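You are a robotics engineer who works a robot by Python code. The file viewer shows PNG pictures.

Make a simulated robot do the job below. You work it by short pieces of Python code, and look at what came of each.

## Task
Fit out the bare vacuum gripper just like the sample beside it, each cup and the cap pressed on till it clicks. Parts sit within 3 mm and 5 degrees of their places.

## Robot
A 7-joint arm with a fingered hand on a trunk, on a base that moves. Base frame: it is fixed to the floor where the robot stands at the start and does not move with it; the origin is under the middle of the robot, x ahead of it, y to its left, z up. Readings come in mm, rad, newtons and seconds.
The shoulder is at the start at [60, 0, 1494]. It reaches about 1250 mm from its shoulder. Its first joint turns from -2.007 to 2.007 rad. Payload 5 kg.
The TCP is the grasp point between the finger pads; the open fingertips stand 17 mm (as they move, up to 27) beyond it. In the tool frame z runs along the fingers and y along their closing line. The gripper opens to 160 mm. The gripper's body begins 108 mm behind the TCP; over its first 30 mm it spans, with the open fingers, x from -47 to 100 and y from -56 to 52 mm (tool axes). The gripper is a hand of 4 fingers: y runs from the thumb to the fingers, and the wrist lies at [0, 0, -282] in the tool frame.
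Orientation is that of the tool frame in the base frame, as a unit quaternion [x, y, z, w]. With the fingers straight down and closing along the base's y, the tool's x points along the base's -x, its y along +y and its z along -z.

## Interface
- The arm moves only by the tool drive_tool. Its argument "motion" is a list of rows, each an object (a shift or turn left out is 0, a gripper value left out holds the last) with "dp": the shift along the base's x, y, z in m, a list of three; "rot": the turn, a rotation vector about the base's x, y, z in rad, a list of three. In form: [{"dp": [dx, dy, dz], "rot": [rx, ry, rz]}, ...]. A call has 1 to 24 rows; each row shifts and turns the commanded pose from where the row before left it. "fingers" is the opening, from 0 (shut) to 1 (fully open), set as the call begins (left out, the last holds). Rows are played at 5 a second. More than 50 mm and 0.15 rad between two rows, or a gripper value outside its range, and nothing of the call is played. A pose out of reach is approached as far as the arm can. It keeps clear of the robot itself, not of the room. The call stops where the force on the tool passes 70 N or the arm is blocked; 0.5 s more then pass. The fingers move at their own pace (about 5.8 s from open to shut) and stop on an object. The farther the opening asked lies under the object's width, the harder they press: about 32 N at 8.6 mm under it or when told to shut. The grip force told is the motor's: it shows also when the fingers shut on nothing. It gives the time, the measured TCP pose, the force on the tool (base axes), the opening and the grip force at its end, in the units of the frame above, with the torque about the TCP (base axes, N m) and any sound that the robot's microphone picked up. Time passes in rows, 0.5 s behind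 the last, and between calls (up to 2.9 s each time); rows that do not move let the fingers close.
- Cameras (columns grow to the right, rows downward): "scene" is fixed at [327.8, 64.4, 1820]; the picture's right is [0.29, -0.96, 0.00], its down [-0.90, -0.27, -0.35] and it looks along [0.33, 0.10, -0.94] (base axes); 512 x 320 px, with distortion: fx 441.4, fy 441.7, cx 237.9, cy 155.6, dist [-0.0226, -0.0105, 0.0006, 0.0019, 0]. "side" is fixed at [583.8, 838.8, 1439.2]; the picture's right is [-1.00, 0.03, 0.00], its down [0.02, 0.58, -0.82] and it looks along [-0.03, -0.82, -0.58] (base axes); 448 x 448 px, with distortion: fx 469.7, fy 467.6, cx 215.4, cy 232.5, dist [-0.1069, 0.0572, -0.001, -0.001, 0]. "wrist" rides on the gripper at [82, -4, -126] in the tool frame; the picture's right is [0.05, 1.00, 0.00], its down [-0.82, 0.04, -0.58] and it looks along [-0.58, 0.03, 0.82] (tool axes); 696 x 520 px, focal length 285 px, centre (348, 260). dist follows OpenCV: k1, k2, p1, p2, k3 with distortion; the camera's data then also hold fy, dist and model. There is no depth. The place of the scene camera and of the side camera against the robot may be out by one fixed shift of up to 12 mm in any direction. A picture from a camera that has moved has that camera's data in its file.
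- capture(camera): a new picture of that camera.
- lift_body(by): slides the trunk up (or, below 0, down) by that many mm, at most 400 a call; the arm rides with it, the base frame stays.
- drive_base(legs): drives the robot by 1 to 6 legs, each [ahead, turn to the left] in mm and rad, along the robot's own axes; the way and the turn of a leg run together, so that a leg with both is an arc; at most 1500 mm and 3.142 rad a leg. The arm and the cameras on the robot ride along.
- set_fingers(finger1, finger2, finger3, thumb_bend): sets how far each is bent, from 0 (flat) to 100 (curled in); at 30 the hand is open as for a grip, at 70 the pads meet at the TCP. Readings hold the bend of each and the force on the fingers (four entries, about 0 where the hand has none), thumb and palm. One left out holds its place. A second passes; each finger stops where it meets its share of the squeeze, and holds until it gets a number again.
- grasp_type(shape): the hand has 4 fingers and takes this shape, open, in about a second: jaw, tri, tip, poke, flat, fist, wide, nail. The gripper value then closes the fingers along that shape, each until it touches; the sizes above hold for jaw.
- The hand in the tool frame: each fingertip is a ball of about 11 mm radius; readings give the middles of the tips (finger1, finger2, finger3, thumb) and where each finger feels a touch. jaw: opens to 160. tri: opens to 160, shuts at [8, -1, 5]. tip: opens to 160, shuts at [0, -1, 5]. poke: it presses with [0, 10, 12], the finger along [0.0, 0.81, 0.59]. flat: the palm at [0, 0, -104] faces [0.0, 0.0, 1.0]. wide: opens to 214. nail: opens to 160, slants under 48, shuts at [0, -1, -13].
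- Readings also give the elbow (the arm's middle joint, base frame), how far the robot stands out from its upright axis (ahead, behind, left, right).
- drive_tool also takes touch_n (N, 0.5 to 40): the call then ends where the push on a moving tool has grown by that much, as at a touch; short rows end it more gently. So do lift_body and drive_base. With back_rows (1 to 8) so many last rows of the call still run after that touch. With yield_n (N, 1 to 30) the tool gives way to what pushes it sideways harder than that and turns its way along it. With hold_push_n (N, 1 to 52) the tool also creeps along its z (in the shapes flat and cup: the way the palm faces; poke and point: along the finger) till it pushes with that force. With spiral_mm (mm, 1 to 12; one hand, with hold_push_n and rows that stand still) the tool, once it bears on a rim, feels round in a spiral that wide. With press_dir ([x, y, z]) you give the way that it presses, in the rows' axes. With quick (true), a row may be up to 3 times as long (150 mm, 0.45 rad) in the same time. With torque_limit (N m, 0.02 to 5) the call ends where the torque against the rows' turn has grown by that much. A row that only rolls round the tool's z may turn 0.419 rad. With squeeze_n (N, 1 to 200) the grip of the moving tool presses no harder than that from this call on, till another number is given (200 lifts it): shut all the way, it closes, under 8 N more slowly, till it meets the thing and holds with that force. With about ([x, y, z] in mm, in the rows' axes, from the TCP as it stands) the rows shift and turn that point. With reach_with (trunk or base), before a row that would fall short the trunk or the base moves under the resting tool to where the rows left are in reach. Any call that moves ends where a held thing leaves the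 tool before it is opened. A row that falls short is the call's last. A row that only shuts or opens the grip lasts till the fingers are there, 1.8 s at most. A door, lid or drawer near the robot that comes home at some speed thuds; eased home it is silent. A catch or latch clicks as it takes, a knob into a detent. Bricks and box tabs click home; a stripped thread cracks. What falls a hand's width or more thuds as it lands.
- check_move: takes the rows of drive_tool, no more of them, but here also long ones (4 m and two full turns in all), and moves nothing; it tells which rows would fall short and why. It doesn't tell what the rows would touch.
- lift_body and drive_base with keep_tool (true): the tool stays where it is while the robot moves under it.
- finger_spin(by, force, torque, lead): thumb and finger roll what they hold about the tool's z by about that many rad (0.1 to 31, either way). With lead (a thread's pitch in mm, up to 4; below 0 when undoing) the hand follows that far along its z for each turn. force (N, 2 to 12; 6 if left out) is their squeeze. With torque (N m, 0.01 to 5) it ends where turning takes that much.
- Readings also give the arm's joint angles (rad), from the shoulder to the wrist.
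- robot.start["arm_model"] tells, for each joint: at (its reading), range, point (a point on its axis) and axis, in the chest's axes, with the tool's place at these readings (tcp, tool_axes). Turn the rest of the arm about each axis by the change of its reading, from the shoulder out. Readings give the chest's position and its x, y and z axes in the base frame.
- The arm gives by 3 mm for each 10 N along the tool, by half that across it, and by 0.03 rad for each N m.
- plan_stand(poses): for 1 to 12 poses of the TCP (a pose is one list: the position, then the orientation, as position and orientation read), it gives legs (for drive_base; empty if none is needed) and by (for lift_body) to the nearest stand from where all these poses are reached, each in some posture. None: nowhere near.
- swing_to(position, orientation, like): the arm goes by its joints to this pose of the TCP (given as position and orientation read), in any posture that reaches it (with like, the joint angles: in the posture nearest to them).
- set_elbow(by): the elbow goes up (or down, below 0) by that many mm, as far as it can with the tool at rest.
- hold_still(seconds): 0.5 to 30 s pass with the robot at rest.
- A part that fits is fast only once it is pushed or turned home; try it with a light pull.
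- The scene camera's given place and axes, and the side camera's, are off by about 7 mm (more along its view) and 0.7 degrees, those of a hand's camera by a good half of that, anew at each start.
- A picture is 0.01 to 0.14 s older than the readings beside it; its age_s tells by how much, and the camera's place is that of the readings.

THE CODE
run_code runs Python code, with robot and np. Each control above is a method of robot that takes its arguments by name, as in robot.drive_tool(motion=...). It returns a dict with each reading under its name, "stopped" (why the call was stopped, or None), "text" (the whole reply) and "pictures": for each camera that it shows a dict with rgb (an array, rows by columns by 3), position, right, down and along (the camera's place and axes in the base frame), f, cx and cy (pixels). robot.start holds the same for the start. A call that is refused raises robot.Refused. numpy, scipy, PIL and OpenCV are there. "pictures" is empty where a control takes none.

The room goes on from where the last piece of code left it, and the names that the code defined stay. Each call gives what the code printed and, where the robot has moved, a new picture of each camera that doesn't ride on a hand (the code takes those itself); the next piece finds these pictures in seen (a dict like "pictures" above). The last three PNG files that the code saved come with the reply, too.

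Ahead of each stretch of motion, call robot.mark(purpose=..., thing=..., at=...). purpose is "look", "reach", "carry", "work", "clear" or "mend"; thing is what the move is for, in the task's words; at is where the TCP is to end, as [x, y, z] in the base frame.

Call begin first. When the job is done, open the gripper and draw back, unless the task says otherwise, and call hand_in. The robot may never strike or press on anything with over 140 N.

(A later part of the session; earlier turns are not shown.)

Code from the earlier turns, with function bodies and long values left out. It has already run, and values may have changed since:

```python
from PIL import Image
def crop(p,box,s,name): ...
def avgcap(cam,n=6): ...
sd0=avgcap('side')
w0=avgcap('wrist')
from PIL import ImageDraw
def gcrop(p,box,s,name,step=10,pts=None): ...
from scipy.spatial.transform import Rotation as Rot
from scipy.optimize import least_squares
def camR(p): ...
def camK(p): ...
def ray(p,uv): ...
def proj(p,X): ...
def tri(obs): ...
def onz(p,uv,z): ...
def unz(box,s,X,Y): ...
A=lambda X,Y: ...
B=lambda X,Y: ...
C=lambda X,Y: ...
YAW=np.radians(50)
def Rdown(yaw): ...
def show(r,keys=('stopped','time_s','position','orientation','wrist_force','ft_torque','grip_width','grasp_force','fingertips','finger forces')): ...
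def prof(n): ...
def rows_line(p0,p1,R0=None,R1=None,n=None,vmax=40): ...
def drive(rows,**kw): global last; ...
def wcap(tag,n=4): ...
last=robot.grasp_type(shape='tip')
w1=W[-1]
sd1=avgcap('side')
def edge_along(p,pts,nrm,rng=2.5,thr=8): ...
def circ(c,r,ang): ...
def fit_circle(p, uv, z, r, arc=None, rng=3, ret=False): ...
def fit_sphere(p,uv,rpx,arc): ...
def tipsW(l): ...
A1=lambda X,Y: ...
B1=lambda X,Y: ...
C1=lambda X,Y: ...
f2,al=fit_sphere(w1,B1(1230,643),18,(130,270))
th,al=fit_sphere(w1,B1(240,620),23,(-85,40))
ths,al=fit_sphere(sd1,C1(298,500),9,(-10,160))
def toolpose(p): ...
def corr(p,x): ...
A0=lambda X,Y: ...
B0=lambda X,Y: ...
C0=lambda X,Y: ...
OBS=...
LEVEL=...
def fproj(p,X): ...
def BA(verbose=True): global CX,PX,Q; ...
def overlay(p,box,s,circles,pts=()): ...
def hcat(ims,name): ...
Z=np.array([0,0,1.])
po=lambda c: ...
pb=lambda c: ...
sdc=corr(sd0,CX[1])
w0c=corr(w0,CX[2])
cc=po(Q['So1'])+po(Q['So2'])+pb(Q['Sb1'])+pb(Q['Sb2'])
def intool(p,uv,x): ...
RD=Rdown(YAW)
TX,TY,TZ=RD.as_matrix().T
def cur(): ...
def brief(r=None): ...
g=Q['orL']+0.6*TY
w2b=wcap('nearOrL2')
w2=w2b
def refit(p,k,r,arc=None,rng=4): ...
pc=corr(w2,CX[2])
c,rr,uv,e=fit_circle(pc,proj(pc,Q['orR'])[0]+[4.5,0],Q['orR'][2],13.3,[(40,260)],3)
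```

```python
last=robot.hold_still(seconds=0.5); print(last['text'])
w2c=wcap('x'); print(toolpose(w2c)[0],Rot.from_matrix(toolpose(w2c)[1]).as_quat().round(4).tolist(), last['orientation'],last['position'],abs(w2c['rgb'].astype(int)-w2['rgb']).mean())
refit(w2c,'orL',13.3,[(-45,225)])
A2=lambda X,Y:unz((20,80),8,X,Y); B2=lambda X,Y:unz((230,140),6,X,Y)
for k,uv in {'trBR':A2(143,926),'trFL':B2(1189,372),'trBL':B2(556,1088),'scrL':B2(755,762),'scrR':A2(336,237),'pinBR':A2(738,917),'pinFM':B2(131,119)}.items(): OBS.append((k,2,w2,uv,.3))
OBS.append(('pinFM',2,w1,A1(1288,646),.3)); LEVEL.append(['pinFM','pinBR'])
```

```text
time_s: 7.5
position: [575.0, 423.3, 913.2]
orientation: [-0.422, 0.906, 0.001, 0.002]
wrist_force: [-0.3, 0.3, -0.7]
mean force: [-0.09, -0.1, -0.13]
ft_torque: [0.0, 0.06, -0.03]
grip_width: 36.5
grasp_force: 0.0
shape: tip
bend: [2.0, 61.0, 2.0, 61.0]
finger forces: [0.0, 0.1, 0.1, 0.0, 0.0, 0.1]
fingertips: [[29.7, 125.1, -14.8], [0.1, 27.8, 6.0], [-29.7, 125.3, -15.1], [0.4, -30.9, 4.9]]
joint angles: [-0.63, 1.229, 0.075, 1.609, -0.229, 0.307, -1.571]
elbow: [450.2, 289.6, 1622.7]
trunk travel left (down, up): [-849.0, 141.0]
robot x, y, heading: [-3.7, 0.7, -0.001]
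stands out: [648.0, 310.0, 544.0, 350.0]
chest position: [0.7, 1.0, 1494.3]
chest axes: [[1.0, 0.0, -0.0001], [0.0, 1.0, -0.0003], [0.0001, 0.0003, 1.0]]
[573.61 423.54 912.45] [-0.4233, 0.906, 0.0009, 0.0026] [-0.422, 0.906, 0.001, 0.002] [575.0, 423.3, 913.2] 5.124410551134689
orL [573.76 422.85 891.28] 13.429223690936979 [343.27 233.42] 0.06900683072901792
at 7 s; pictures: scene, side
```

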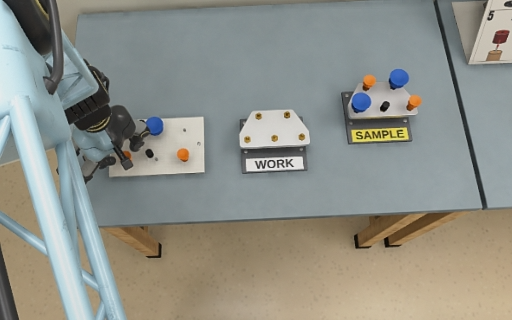

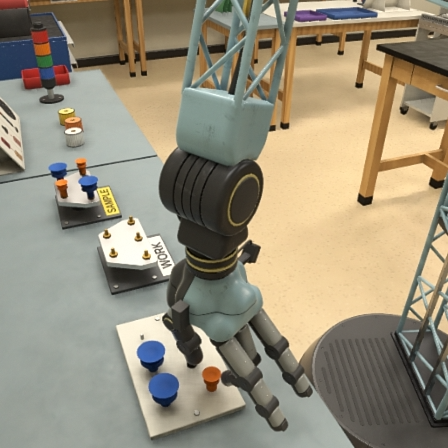

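```python
for i in range(3):
    p=robot.capture(camera='wrist')['pictures']['wrist']; print(toolpose(p)[0],Rot.from_matrix(toolpose(p)[1]).as_quat().round(4).tolist(),p['age_s']); refit(p,'orL',13.3,[(-45,225)])
print(robot.check_move(motion=[{'dp':[0,0,0]}])); print(tipsW(last))
t,R=toolpose(p); print(t+np.array(last['fingertips'])@R.T)
def tipsP(p): 
    t,R=toolpose(p); return t+np.array(p['last']['fingertips'])@R.T
T1=tipsP(w1);T2=tipsP(w2)
f2b,al=fit_sphere(w2,proj(corr(w2,CX[2]),T2[1])[0],18.5,(130,250)); thb,al2=fit_sphere(w2,proj(corr(w2,CX[2]),T2[3])[0],23,(-85,40))
FIX=[(T1[1],2,w1,f2,1.5),(T1[3],2,w1,th,1.5),(T1[3],1,sd1,ths,.7),(T2[1],2,w2,f2b,1.5),(T2[3],2,w2,thb,1.5)]
BA()
```

```text
[573.61 423.54 912.45] [-0.4233, 0.906, 0.0009, 0.0026] 0.132
orL [573.76 422.84 891.28] 13.428047931315309 [343.27 233.42] 0.06768858574335113
[573.61 423.54 912.45] [-0.4233, 0.906, 0.0009, 0.0026] 0.132
orL [573.77 422.85 891.28] 13.424528006713121 [343.27 233.43] 0.06569683950604777
[573.61 423.54 912.45] [-0.4233, 0.906, 0.0009, 0.0026] 0.132
orL [573.77 422.85 891.28] 13.425171781070665 [343.27 233.43] 0.06644321972374811
{'stopped': None, 'text': 'every row is in reach\nfingertips at the last pose, as now bent (base frame): [[459.0, 480.0, 930.0], [553.0, 440.0, 909.0], [498.0, 526.0, 931.0], [598.0, 402.0, 911.0]]', 'every row is in reach': '', 'fingertips at the last pose, as now bent (base frame)': [[459.0, 480.0, 930.0], [553.0, 440.0, 909.0], [498.0, 526.0, 931.0], [598.0, 402.0, 911.0]], 'pictures': {}}
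[[460.09 481.01 927.88]
 [553.67 441.13 907.2 ]
 [498.15 526.61 928.45]
 [598.41 403.13 908.29]]
[[458.55 480.98 927.02]
 [552.25 441.33 906.44]
 [496.51 526.67 927.65]
 [597.07 403.42 907.57]]
rms 0.5842407644129618 max 2.306364974580409
[[ 3.89 -2.69  7.39  6.83 19.35 -6.02  0.51]
 [-0.47  3.41 -4.62  2.93 -5.03 -3.21 -0.27]
 [ 0.49 -3.1  -2.51  1.16 -6.52  0.01  1.32]]
sd wrist [0.55 0.61 1.19 2.52 2.01 1.57 2.93]
Sb1 [825.18 -46.81 951.1 ] [1.24 1.07 1.25]
Sb2 [ 907.66 -115.37  951.1 ] [1.47 1.12 1.26]
SbFL [763.88 -52.65 855.77] [1.23 0.97 1.21]
SbFR [ 814.03 -193.39  855.78] [1.48 1.12 1.21]
So1 [886.72 -54.89 943.55] [1.36 1.09 1.29]
So2 [ 865.28 -160.04  943.55] [1.51 1.08 1.29]
SscrFL [814.47 -46.45 859.83] [1.3  1.02 1.29]
blueL [640.93 445.48 899.09] [0.73 0.73 1.01]
blueM [662.57 384.07 899.09] [0.81 0.83 1.02]
cap [603.52 378.53 878.8 ] [0.68 0.61 1.13]
orL [574.57 422.03 891.18] [0.64 0.64 1.03]
orR [618.14 299.12 891.18] [0.67 0.65 1.04]
pinBR [683.78 322.41 867.23] [0.84 0.73 1.13]
pinFM [597.   360.69 867.23] [0.67 0.61 1.14]
sBL [746.   160.72 922.59] [1.08 1.28 1.21]
sBR [767.28  99.97 922.59] [1.18 1.45 1.21]
sFL [684.75 168.62 922.58] [0.98 1.21 1.21]
sFM [704.62 112.04 922.59] [1.07 1.29 1.21]
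sFR [724.9   54.8  922.59] [1.18 1.6  1.22]
scrL [596.56 464.72 862.08] [0.7  0.75 1.07]
scrR [662.05 279.68 862.08] [0.75 0.73 1.07]
trBL [658.28 498.77 858.87] [0.83 0.89 1.08]
trBR [731.56 291.86 858.88] [0.9  0.83 1.07]
trFL [526.65 451.9  858.86] [0.66 0.7  1.08]
trFR [600.54 245.28 858.85] [0.84 0.79 1.08]
wbBL [750.22 207.03 855.79] [1.15 0.95 1.21]
wbFL [624.46 163.42 855.78] [0.87 0.8  1.21]
wbFR [674.18  22.91 855.78] [1.03 0.82 1.21]
wscrFL [674.54 169.56 859.83] [0.93 0.9  1.29]
fix [-1.23  0.03]
fix [-0.48  0.36]
fix [ 0.09 -0.15]
fix [0.96 0.24]
fix [ 0.91 -1.58]
at 7 s; pictures: scene, side
```

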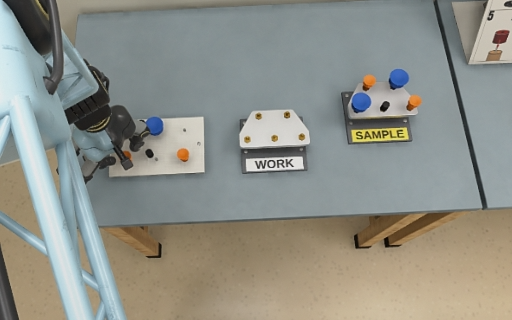

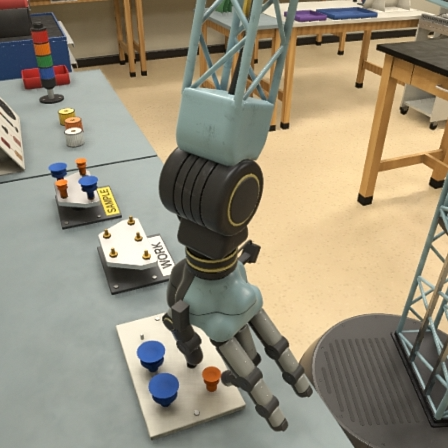

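```python
def now():
    p=robot.capture(camera='wrist')['pictures']['wrist']; t,R=toolpose(p); return t,Rot.from_matrix(R)
def cmdpose():
    f=np.array(robot.check_move(motion=[{'dp':[0,0,0]}])['fingertips at the last pose, as now bent (base frame)'])
    return (f-Rot.from_quat(last['orientation']).apply(np.array(last['fingertips']))).mean(0)
def totool(p,X):
    t,R=toolpose(p); return R.T@(np.array(X)-t)
drive(rows_line([0,0,0],[0,-0.3,-25.5],n=6),touch_n=6); brief()
w3=wcap('atOrL'); print(toolpose(w3)[0],cmdpose())
pc=corr(w3,CX[2]); c,rr,uv,e=fit_circle(pc,proj(pc,Q['orL'])[0],Q['orL'][2],13.3,[(-30,210)],4); print(c,rr,uv,e,totool(w3,c))
overlay(pc,(200,140,480,360),5,po(c),list(tipsP(w3))).save('a.png')
sd3=avgcap('side',3); gcrop(sd3,(150,320,290,440),8,'b.png')
```

```text
time_s: 9.1; position: [575.9, 423.3, 888.2]; orientation: [-0.422, 0.906, 0.001, 0.001]; wrist_force: [-0.7, -0.5, 0.2]; ft_torque: [0.02, 0.01, -0.01]; grip_width: 36.5; grasp_force: 0.0; finger forces: [0.1, 0.1, 0.0, 0.0, 0.1, 0.0]; fingertips: [[29.7, 125.1, -14.8], [0.1, 27.8, 6.0], [-29.7, 125.3, -15.1], [0.4, -30.9, 4.9]]; chest position: [0.7, 1.0, 1494.3]
[575.29 423.03 888.55] [574.41 421.83 889.69]
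[574.24 422.67 891.18] 13.540375908030143 [345.87 255.85] 0.05433989667573691 [ 0.94  0.58 -2.63]
at 9 s; pictures: scene, side, a.png, b.png
```

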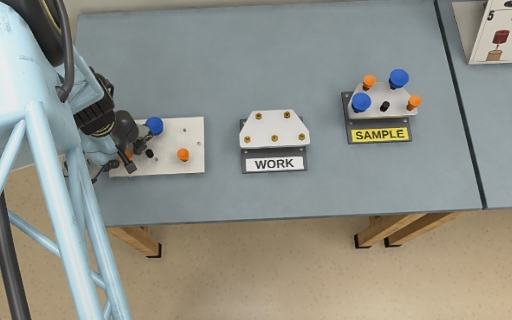

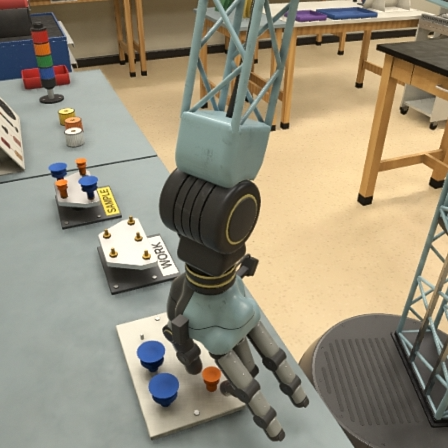

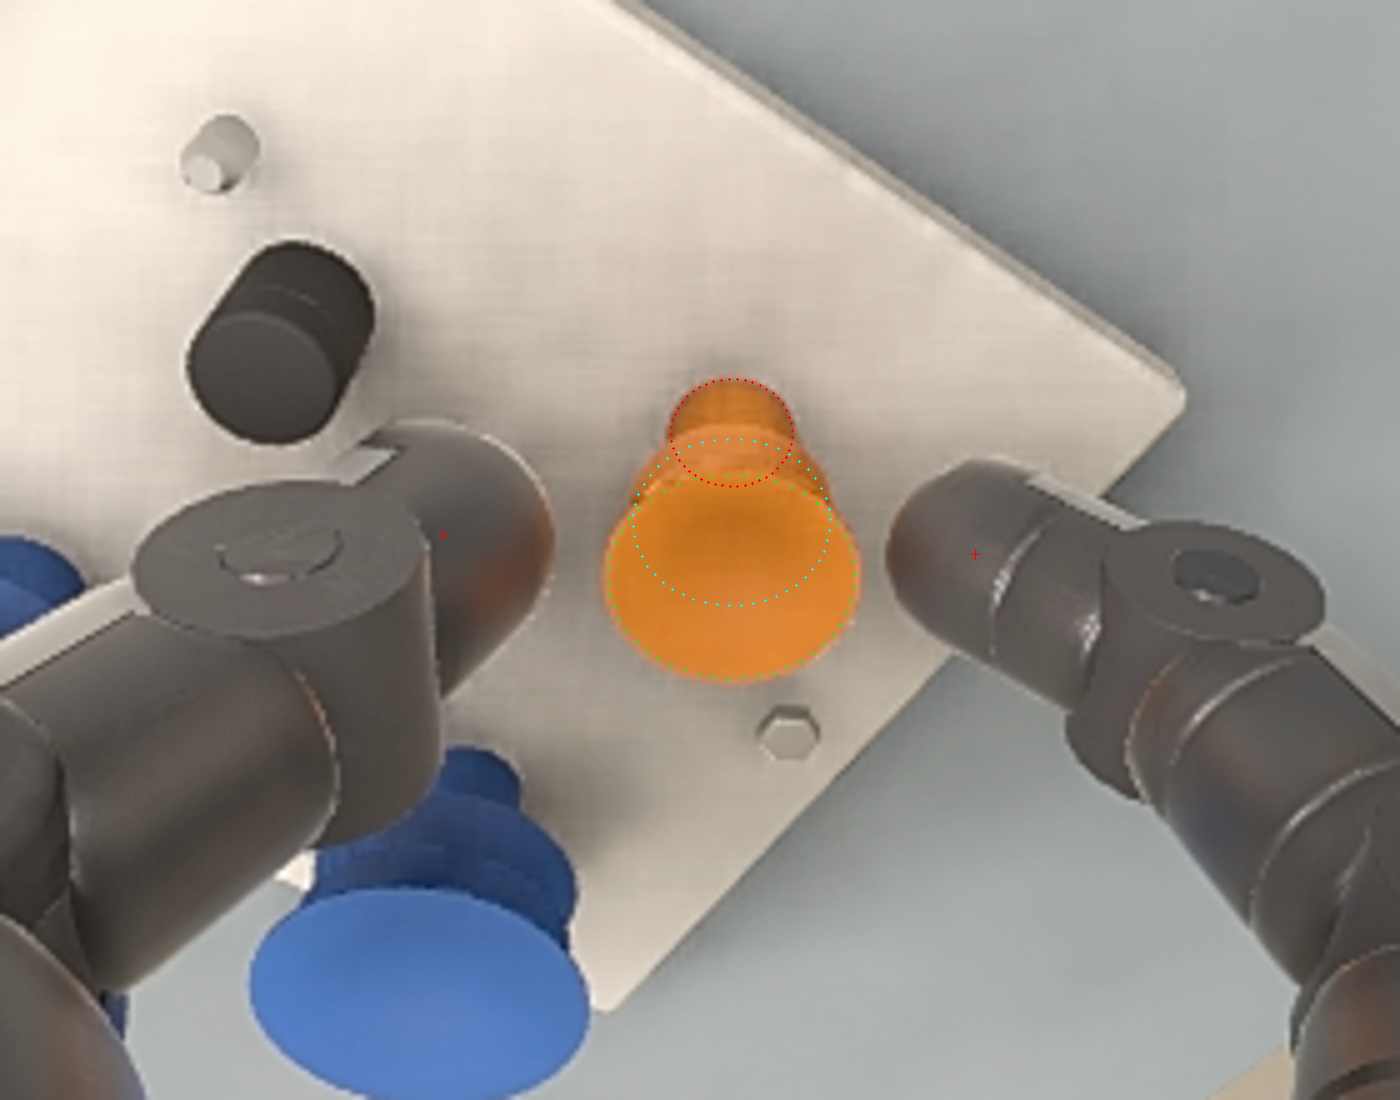

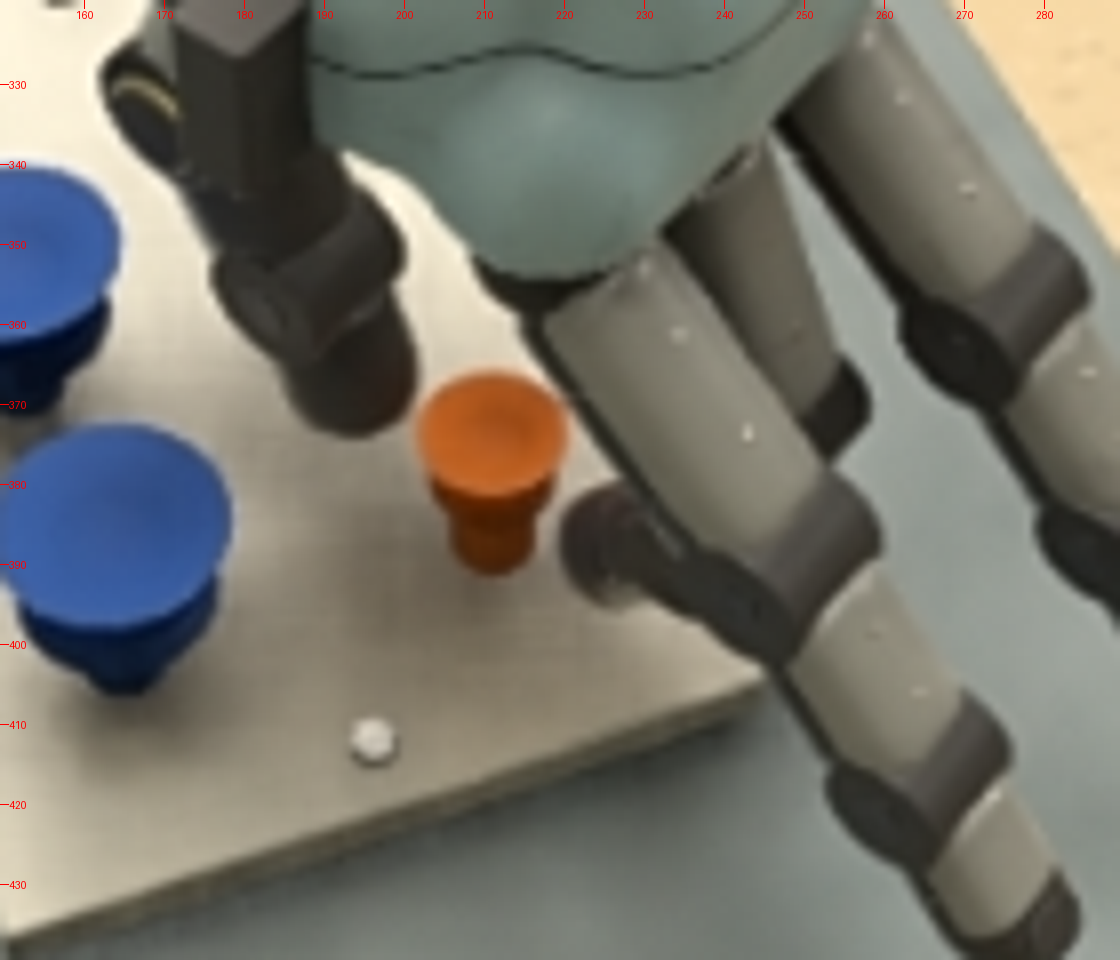

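```python
OBS.append(('orL',2,w3,uv,.25)); OBS.append(('cap',2,w3,refit(w3,'cap',7.7,[(20,200)]),.25)); OBS.append(('blueL',2,w3,refit(w3,'blueL',21,[(-30,190)]),.25))
A3=lambda X,Y:unz((200,140),5,X,Y)
for k,uv_ in {'trFL':A3(1192,397),'scrL':A3(789,738),'pinFM':A3(204,171)}.items(): OBS.append((k,2,w3,uv_,.3))
Z0={'dp':[0,0,0]}
drive([{'dp':[-0.0011,0,-0.0006]}]+[Z0]*5,fingers=0,squeeze_n=22); print(last['text'])
w4=wcap('heldOrL'); print(toolpose(w4)[0],cmdpose())
pc=corr(w4,CX[2]); c,rr,uv,e=fit_circle(pc,proj(pc,Q['orL'])[0],Q['orL'][2],13.3,[(10,170)],4); print(c,rr,uv,e,totool(w4,c))
overlay(pc,(260,180,440,320),7,po(c),list(tipsP(w4))).save('a.png')
sd3=avgcap('side',3); gcrop(sd3,(150,320,290,440),8,'b.png')
```

```text
cap [603.17 379.19 878.8 ] 7.8934493956642795 [252.14 215.48] 0.052996421338090016
blueL [640.57 446.14 899.09] 21.100632779238094 [283.69 340.5 ] 0.08604931837399121
time_s: 10.7
position: [573.4, 422.7, 888.4]
orientation: [-0.422, 0.906, 0.001, 0.002]
wrist_force: [0.4, -0.3, 0.2]
mean force: [0.06, 0.05, 0.09]
ft_torque: [-0.02, -0.02, 0.02]
grip_width: 19.7
grasp_force: 22.2
shape: tip
bend: [10.0, 66.0, 10.0, 66.0]
finger forces: [0.1, 19.6, 0.0, 0.1, 19.6, 0.0]
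fingertips: [[29.6, 115.2, -7.4], [-0.1, 19.7, 4.9], [-30.5, 115.8, -6.9], [-0.2, -20.3, 3.1]]
touch: [-, [0.5, 11.8, 4.3], -, [-0.2, -9.8, 4.4]]
joint angles: [-0.632, 1.274, 0.072, 1.578, -0.236, 0.293, -1.566]
elbow: [452.6, 292.3, 1598.3]
joints allow a turn about the tool's z of: [5.585, -2.094]
trunk travel left (down, up): [-849.0, 141.0]
robot x, y, heading: [-3.7, 0.7, -0.001]
stands out: [642.0, 310.0, 537.0, 350.0]
chest position: [0.6, 1.0, 1494.3]
chest axes: [[1.0, 0.0, -0.0001], [0.0, 1.0, -0.0003], [0.0001, 0.0003, 1.0]]
[572.6  422.85 887.84] [573.65 421.46 888.92]
[572.97 425.12 891.18] 13.675560682870021 [346.72 261.2 ] 0.07459407152741093 [-2.    1.18 -3.32]
at 11 s; pictures: scene, side, a.png, b.png
```

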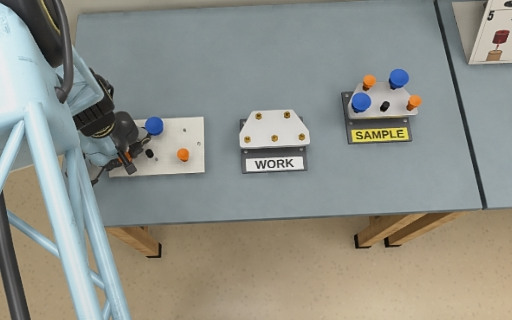

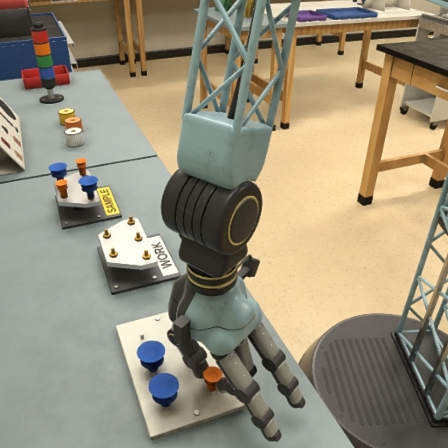

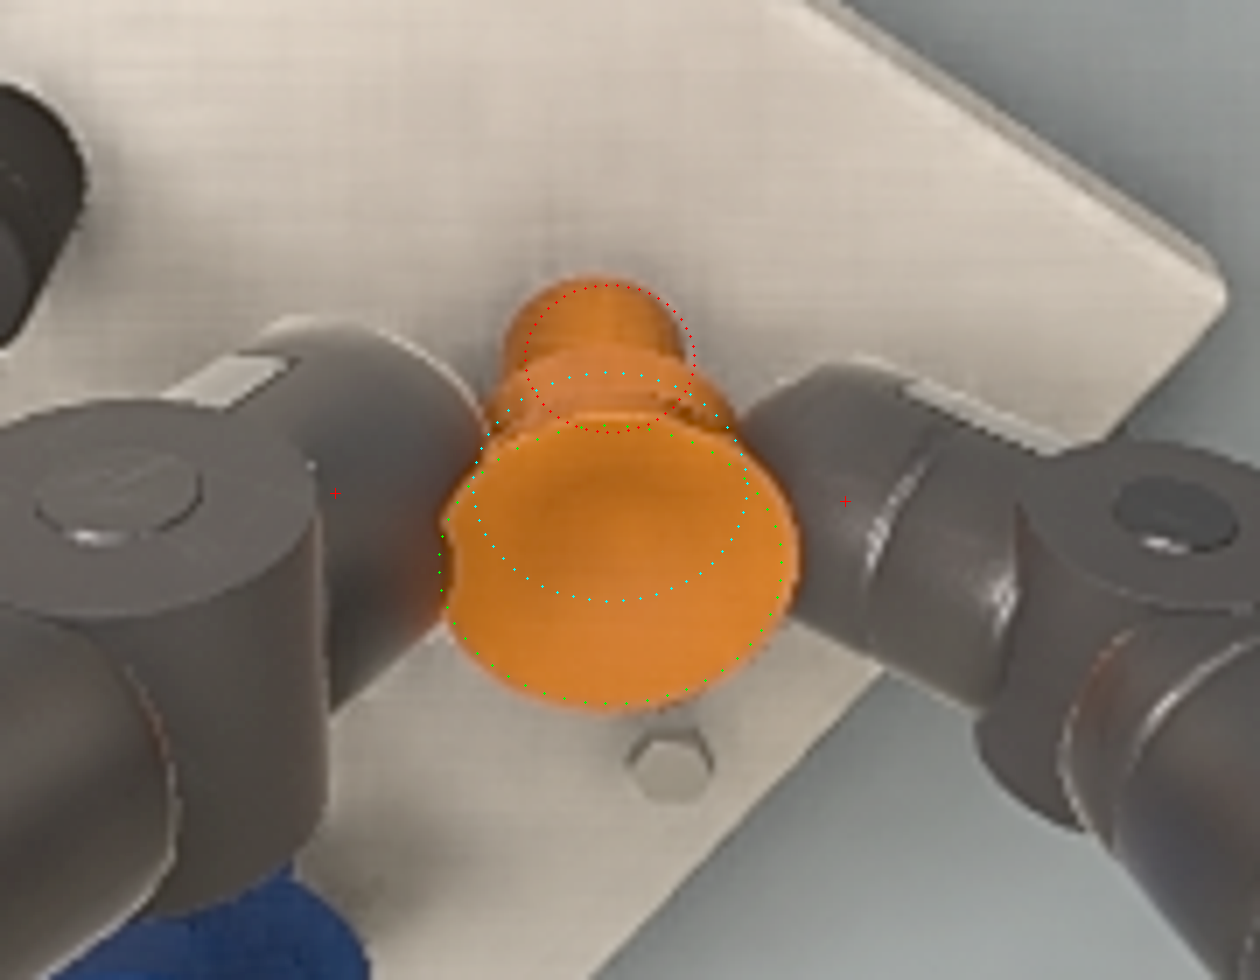

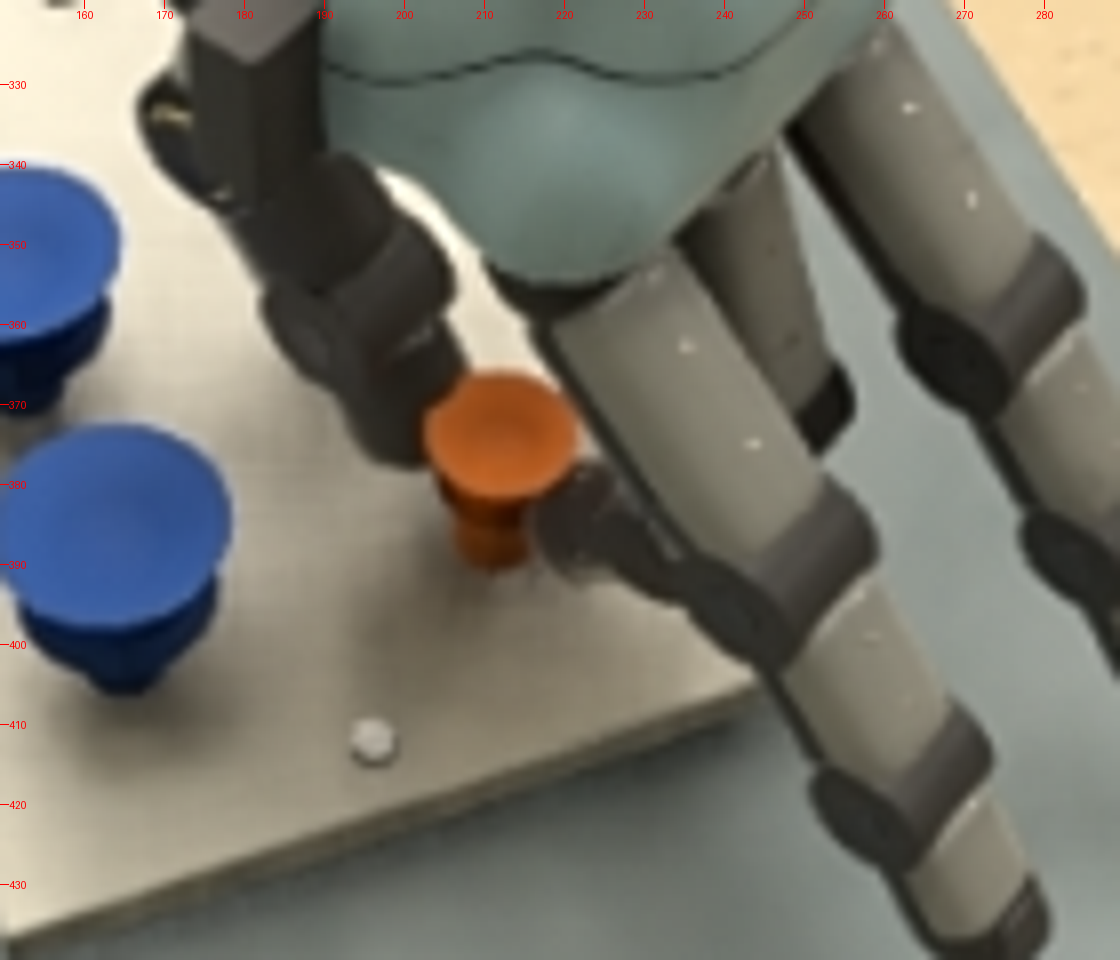

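```python
from scipy.interpolate import BSpline
def rows_path(ctrl,R0=None,R1=None,vmax=42,n=None,rspan=(.15,.9)):
    ctrl=np.array(ctrl,float); k=2; m=len(ctrl)
    kn=np.r_[[0]*k,np.linspace(0,1,m-k+1),[1]*k]; c=BSpline(kn,ctrl,k)(np.linspace(0,1,600))
    s=np.r_[0,np.cumsum(np.linalg.norm(np.diff(c,axis=0),axis=1))]
    if n is None: n=int(min(24,max(4,np.ceil(s[-1]*1.571/vmax))))
    u=prof(n); pts=np.stack([np.interp(u*s[-1],s,c[:,i]) for i in range(3)],1)
    rv=(R1*R0.inv()).as_rotvec() if R1 is not None else np.zeros(3)
    w=np.clip((u-rspan[0])/(rspan[1]-rspan[0]),0,1)
    return [{'dp':(d/1000).tolist(),'rot':(rv*k).tolist()} for d,k in zip(np.diff(pts,axis=0),np.diff(w))]
a=cmdpose(); b=np.r_[Q['sBL'][:2],976]
robot.mark(purpose='carry',thing='orange cup',at=[746,161,951])
rows=rows_path([a,a+[0,0,30],np.r_[a[:2],985],np.r_[b[:2]*.9+a[:2]*.1,995],b],vmax=38)
print(np.cumsum([r['dp'] for r in rows],0)*1000+a)
drive(rows); brief()
w5=wcap('hoverBL'); print(toolpose(w5)[0],cmdpose())
sd5=avgcap('side',3); sc5=avgcap('scene',3)
pc=corr(w5,CX[2]); overlay(pc,(100,40,520,330),4,[],[Q[k] for k in Q if k[0] in 'sw']).save('a.png')
gcrop(sd5,(60,180,200,300),8,'b.png')
```

```text
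[[573.65 421.46 892.24]
 [573.65 421.46 902.08]
 [573.65 421.46 918.12]
 [573.65 421.46 939.8 ]
 [577.04 416.34 964.54]
 [592.15 393.48 977.54]
 [610.28 366.06 984.13]
 [629.67 336.72 987.87]
 [649.47 306.76 989.88]
 [668.97 277.27 990.85]
 [687.46 249.28 990.98]
 [704.32 223.78 990.1 ]
 [718.94 201.66 988.11]
 [730.77 183.76 985.06]
 [739.36 170.77 981.23]
 [744.4  163.15 977.6 ]
 [746.   160.72 976.  ]]
time_s: 14.6; position: [745.4, 161.0, 975.8]; orientation: [-0.422, 0.906, 0.002, 0.002]; wrist_force: [0.4, -0.3, 0.0]; ft_torque: [0.0, -0.03, -0.02]; grip_width: 19.7; grasp_force: 22.0; finger forces: [0.0, 19.5, 0.0, 0.1, 19.5, 0.0]; fingertips: [[30.6, 98.2, 3.5], [-0.1, 19.7, 4.9], [-29.6, 98.6, 4.1], [-0.2, -20.3, 3.1]]; touch: [-, [0.4, 12.1, 5.5], -, [0.3, -9.9, 3.8]]; chest position: [0.1, 0.3, 1494.0]
[745.35 161.63 974.41] [745.9  160.8  975.81]
at 15 s; pictures: scene, side, a.png, b.png
```

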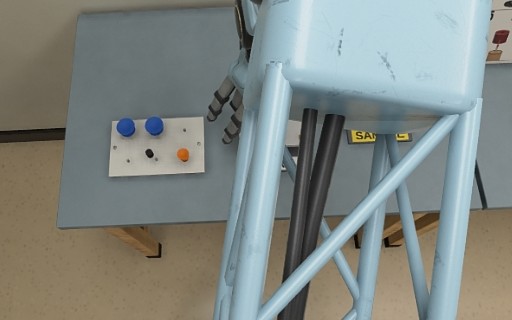

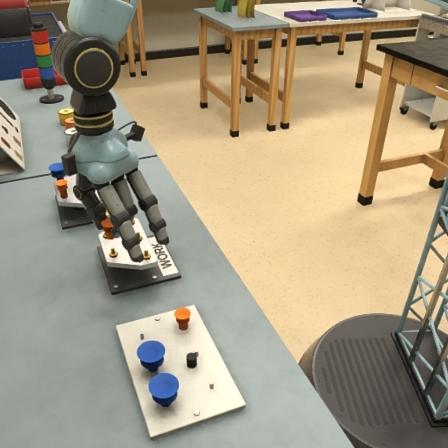

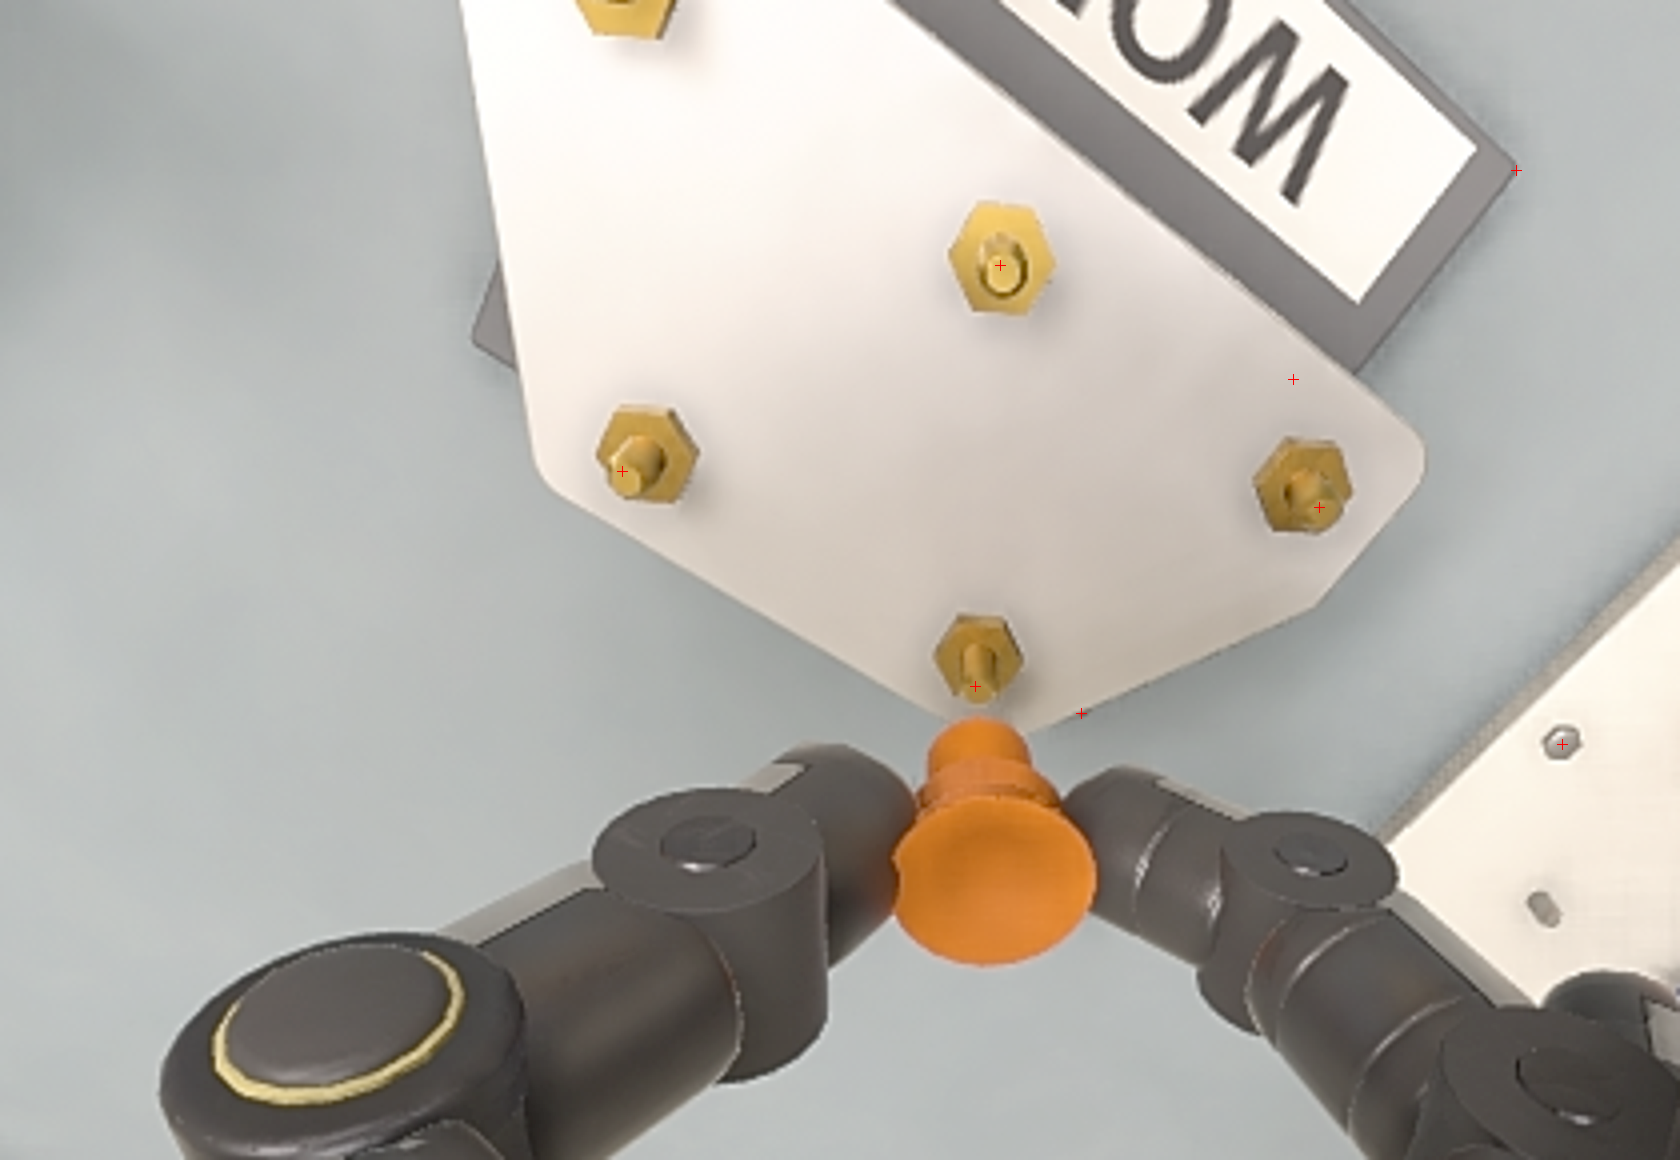

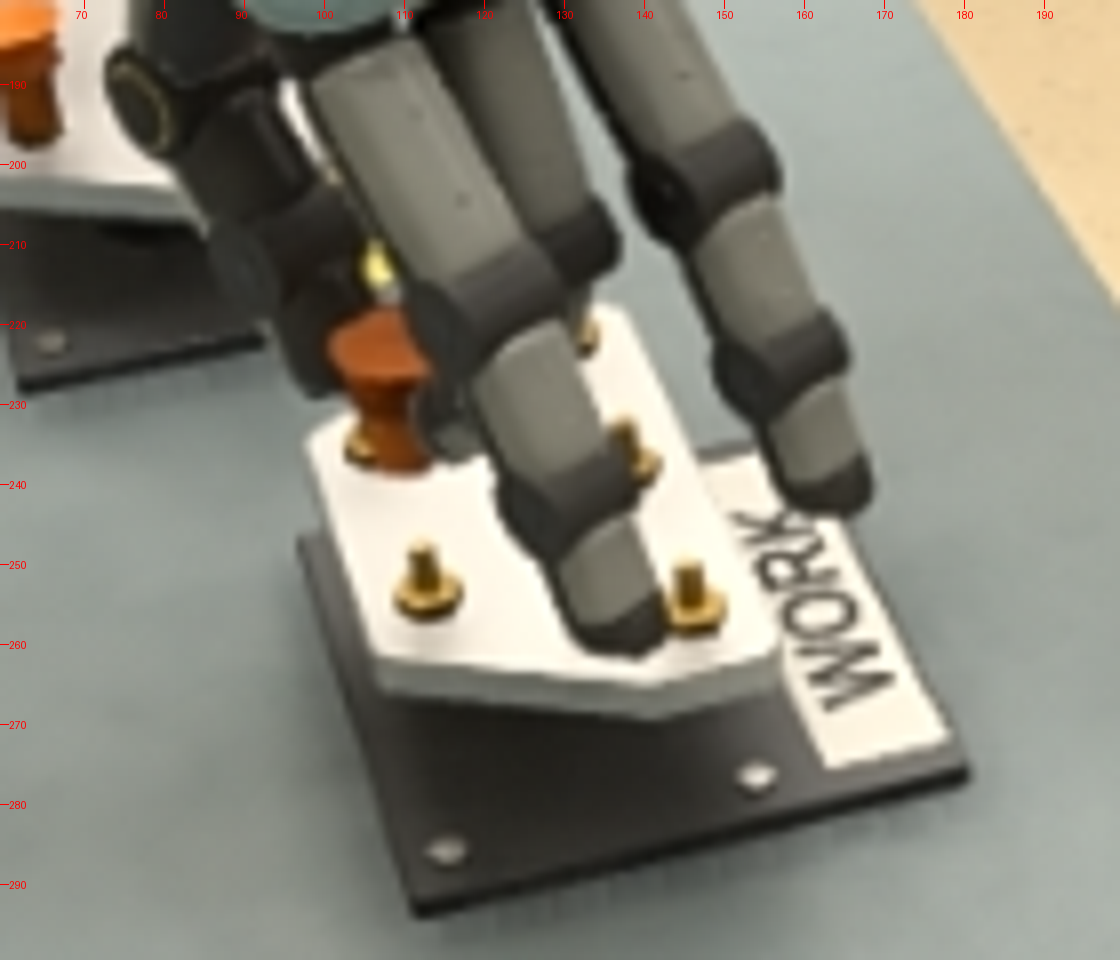

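```python
def crops(p,uvs,h,s,name):
    ims=[];org=[]
    for uv in uvs:
        x,y=int(round(uv[0]))-h,int(round(uv[1]))-h; org.append((x,y))
        gcrop(p,(x,y,x+2*h,y+2*h),s,'/tmp/t.png',step=5); ims.append(Image.open('/tmp/t.png').copy())
    hcat(ims,name); return org
ks=['sBL','sBR','sFM','sFL','sFR']
org5=crops(w5,[proj(pc,Q[k])[0] for k in ks],16,10,'a.png'); print(org5)
gcrop(w5,(310,205,390,295),12,'b.png')
org5b=crops(w5,[proj(pc,Q[k])[0] for k in ['wbFL','scrR','pinBR','trFR']],16,10,'c.png'); print(org5b)
```

```text
[(327, 195), (239, 141), (334, 90), (413, 150), (229, 11)]
[(463, 66), (474, 210), (471, 252), (530, 139)]
at 15 s; pictures: b.png, t.png, c.png
```

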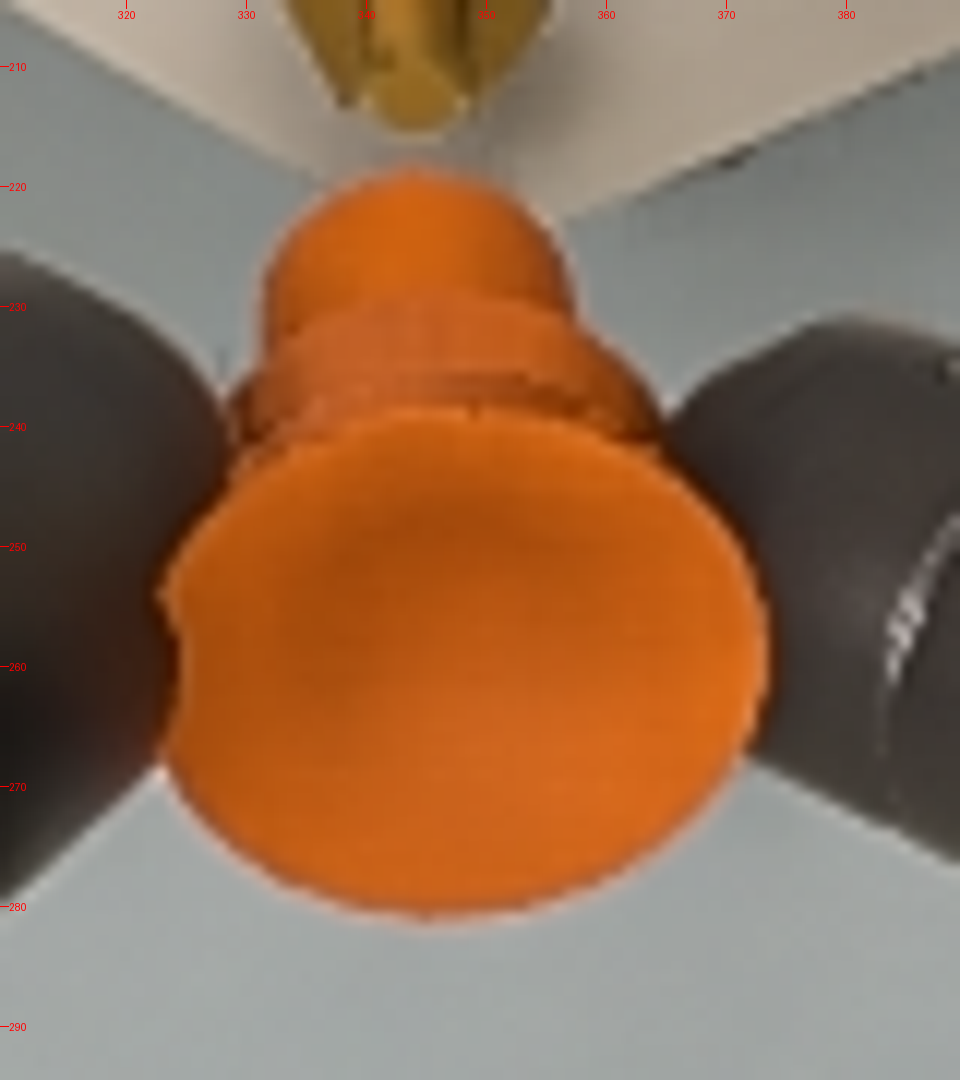

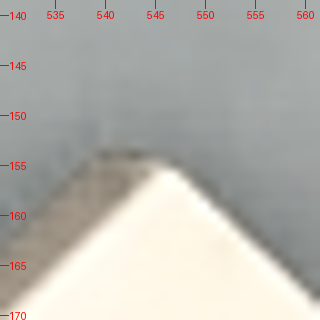

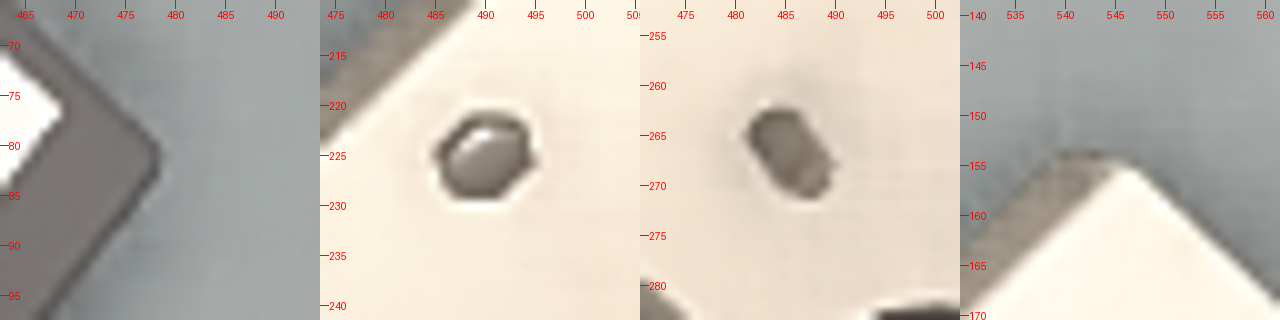

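View /workdir/runs/start0/a.png

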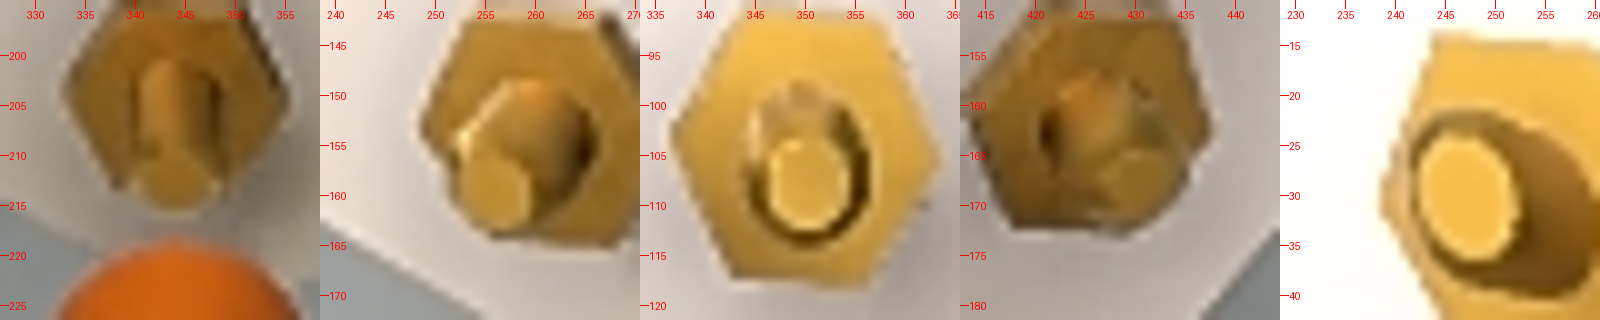

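```python
for k,uv in zip(ks,[(343.8,212.6),(255.8,159.9),(350.3,107.8),(430.6,167.9),(247.3,30.1)]): OBS.append((k,2,w5,uv,.25))
for k,uv in {'wbFL':(479.1,81.3),'scrR':(490.3,225.7),'pinBR':(487.0,268.9),'trFR':(545.9,154.7)}.items(): OBS.append((k,2,w5,uv,.35))
OBS=[(o[0],o[1],o[2],o[3],1.2) if (o[0] in ks and o[1]==0) else o for o in OBS]
BA()
def circ3(c,ax,r,ang):
    e1=np.cross([0,1,0],ax);e1/=np.linalg.norm(e1);e2=np.cross(ax,e1)
    return c+r*(np.outer(np.cos(ang),e1)+np.outer(np.sin(ang),e2))
def fit_part(views,bottom,tilt=(0,0),prior=None,free_r=False,its=4,rng0=3):
    # views: (corrected picture, [(height, radius, arcs)], sigma)
    x=np.r_[bottom,tilt]; ang=np.linspace(0,2*np.pi,72,endpoint=False)
    nr=sum(len(v[1]) for v in views)
    if free_r: x=np.r_[x,np.zeros(nr)]
    def axis(x): a=np.array([x[3],x[4],1]); return a/np.linalg.norm(a)
    for it in range(its):
        E=[];j=0
        for p,rings,sg in views:
            for h,r,arc in rings:
                c=x[:3]+h*axis(x); rr=r+(x[5+j] if free_r else 0)
                pts=fproj(p,circ3(c,axis(x),rr,ang)); t=fproj(p,circ3(c,axis(x),rr,ang+.01))-pts; n=np.stack([t[:,1],-t[:,0]],1); n/=np.linalg.norm(n,axis=1)[:,None]
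                d=pts-fproj(p,c)[0]; a=np.degrees(np.arctan2(d[:,1],d[:,0])); m=np.any([((a-a0)%360)<=(a1-a0) for a0,a1 in arc],0)
                e,s=edge_along(p,pts[m],n[m],rng0 if it<2 else 1.6); ok=s>4
                E.append((p,h,r,ang[m][ok],e[ok],n[m][ok],sg,j)); j+=1
        def res(x):
            o=[((fproj(p,circ3(x[:3]+h*axis(x),axis(x),r+(x[5+j] if free_r else 0),a))-e)*n).sum(1)/sg for p,h,r,a,e,n,sg,j in E]
            if prior: o.append(np.atleast_1d(prior(x[:3],axis(x))))
            return np.concatenate(o)
        f=least_squares(res,x,loss='soft_l1',x_scale='jac'); x=f.x
    sd=np.sqrt(np.diag(np.linalg.pinv(f.jac.T@f.jac)))
    return x[:3],axis(x),x[5:],sd,float(np.median(abs(f.fun)))
def draw_part(p,box,s,b,ax,rings,pts=()):
    im=overlay(p,box,s,[],pts); d=ImageDraw.Draw(im)
    for h,r,*_ in rings:
        for x,y in (fproj(p,circ3(b+h*ax,ax,r,np.linspace(0,2*np.pi,50)))-box[:2]+.5)*s: d.ellipse([x-1,y-1,x+1,y+1],fill='lime')
    return im
ZT=Q['trFL'][2]; HO=Q['orL'][2]-ZT; HB=Q['blueL'][2]-ZT; HC=Q['cap'][2]-ZT; print(HO,HB,HC)
ro=[(HO,13.4,[(-50,150),(205,230)]),(0,7.5,[(180,360)])]
b,ax,dr,sd,e=fit_part([(corr(w3,CX[2]+np.r_[PX[id(w3)],0]),ro,.3)],Q['orL']-HO*Z,prior=lambda b,a:np.r_[(b[2]-ZT)/.001,a[:2]/1e-5],free_r=True); print(b,ax,dr,e)
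ro=[(h,r+d,a) for (h,r,a),d in zip(ro,dr)]
for w in(w4,w5):
    t,R=toolpose(w); pc=corr(w,CX[2])
    b,ax,dr,sd,e=fit_part([(pc,ro,.3)],t+R@[0,-.5,27.5]); print('free',totool(w,b),np.degrees(R.T@ax),sd,e)
    b,ax,dr,sd,e=fit_part([(pc,ro,.3)],t+R@[0,-.5,27.5],prior=lambda b,a:(totool(w,b+23*a)[0]-0)/.1); print('prior',totool(w,b),np.degrees(R.T@ax),sd,e)
hcat([draw_part(pc,(310,205,390,295),10,b,ax,ro),draw_part(corr(sd5,CX[1]),(90,210,130,265),16,b,ax,ro,[Q['sBL']])],'a.png')
```

```text
rms 0.5424633753731339 max 2.824860860876835
[[ 3.02 -0.91  7.15  5.02 18.72 -5.45  0.41]
 [-1.05  2.93 -6.21  3.09 -5.68 -1.7  -0.33]
 [ 0.36 -3.26 -2.69  2.13 -6.85  0.51  1.59]]
sd wrist [0.53 0.56 1.1  1.96 1.7  1.14 2.81]
Sb1 [825.49 -46.67 951.14] [0.93 0.91 1.18]
Sb2 [ 908.1  -115.21  951.15] [1.07 0.91 1.18]
SbFL [764.08 -52.52 855.85] [0.94 0.84 1.09]
SbFR [ 814.34 -193.32  855.87] [1.09 0.96 1.09]
So1 [887.11 -54.68 943.6 ] [1.   0.87 1.21]
So2 [ 865.67 -159.94  943.6 ] [1.12 0.9  1.21]
SscrFL [814.72 -46.28 859.93] [0.99 0.85 1.19]
blueL [640.84 445.83 899.1 ] [0.6  0.58 0.93]
blueM [662.57 384.34 899.1 ] [0.68 0.72 0.93]
cap [603.39 378.79 878.84] [0.6  0.52 1.02]
orL [574.41 422.25 891.25] [0.55 0.54 0.94]
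orR [618.05 299.33 891.25] [0.58 0.57 0.94]
pinBR [683.72 322.72 867.32] [0.59 0.59 0.95]
pinFM [596.9  360.84 867.32] [0.55 0.52 0.96]
sBL [746.35 161.44 923.43] [0.6  0.59 0.96]
sBR [767.82 101.09 923.44] [0.63 0.58 0.96]
sFL [684.74 169.5  923.43] [0.57 0.57 0.96]
sFM [704.92 112.89 923.43] [0.59 0.54 0.96]
sFR [724.91  56.2  923.44] [0.62 0.59 0.96]
scrL [596.43 464.98 862.02] [0.57 0.58 0.93]
scrR [662.05 279.92 862.03] [0.57 0.6  0.92]
trBL [658.22 499.22 858.84] [0.67 0.67 0.95]
trBR [731.6  292.18 858.84] [0.68 0.66 0.95]
trFL [526.5  452.17 858.83] [0.54 0.57 0.95]
trFR [600.37 245.16 858.82] [0.59 0.6  0.95]
wbBL [750.35 207.33 855.87] [0.96 0.82 1.09]
wbFL [624.2  163.18 855.87] [0.61 0.57 1.09]
wbFR [674.26  22.96 855.87] [0.82 0.73 1.09]
wscrFL [674.56 169.74 859.94] [0.77 0.82 1.19]
fix [-1.15  0.08]
fix [-0.29  0.35]
fix [ 0.13 -0.15]
fix [1.05 0.28]
fix [ 1.09 -1.58]
32.416927386431325 40.27024218480949 20.005871544593333
[574.45 422.34 858.83] [-0. -0.  1.] [0.14 0.16] 0.340539398070558
free [ 0.09 -0.43 26.17] [  0.52   3.13 -57.21] [0.1  0.12 0.25 0.   0.  ] 0.3561081141510651
prior [-0.06 -0.42 26.45] [  0.37   3.18 -57.21] [0.08 0.1  0.16 0.   0.  ] 0.3343407924231452
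free [-0.15 -0.42 26.59] [  0.4    3.22 -57.2 ] [0.1  0.12 0.22 0.   0.  ] 0.3540934897873354
prior [-0.16 -0.42 26.6 ] [  0.42   3.21 -57.2 ] [0.07 0.08 0.13 0.   0.  ] 0.3448671667329932
at 15 s; pictures: a.png
```

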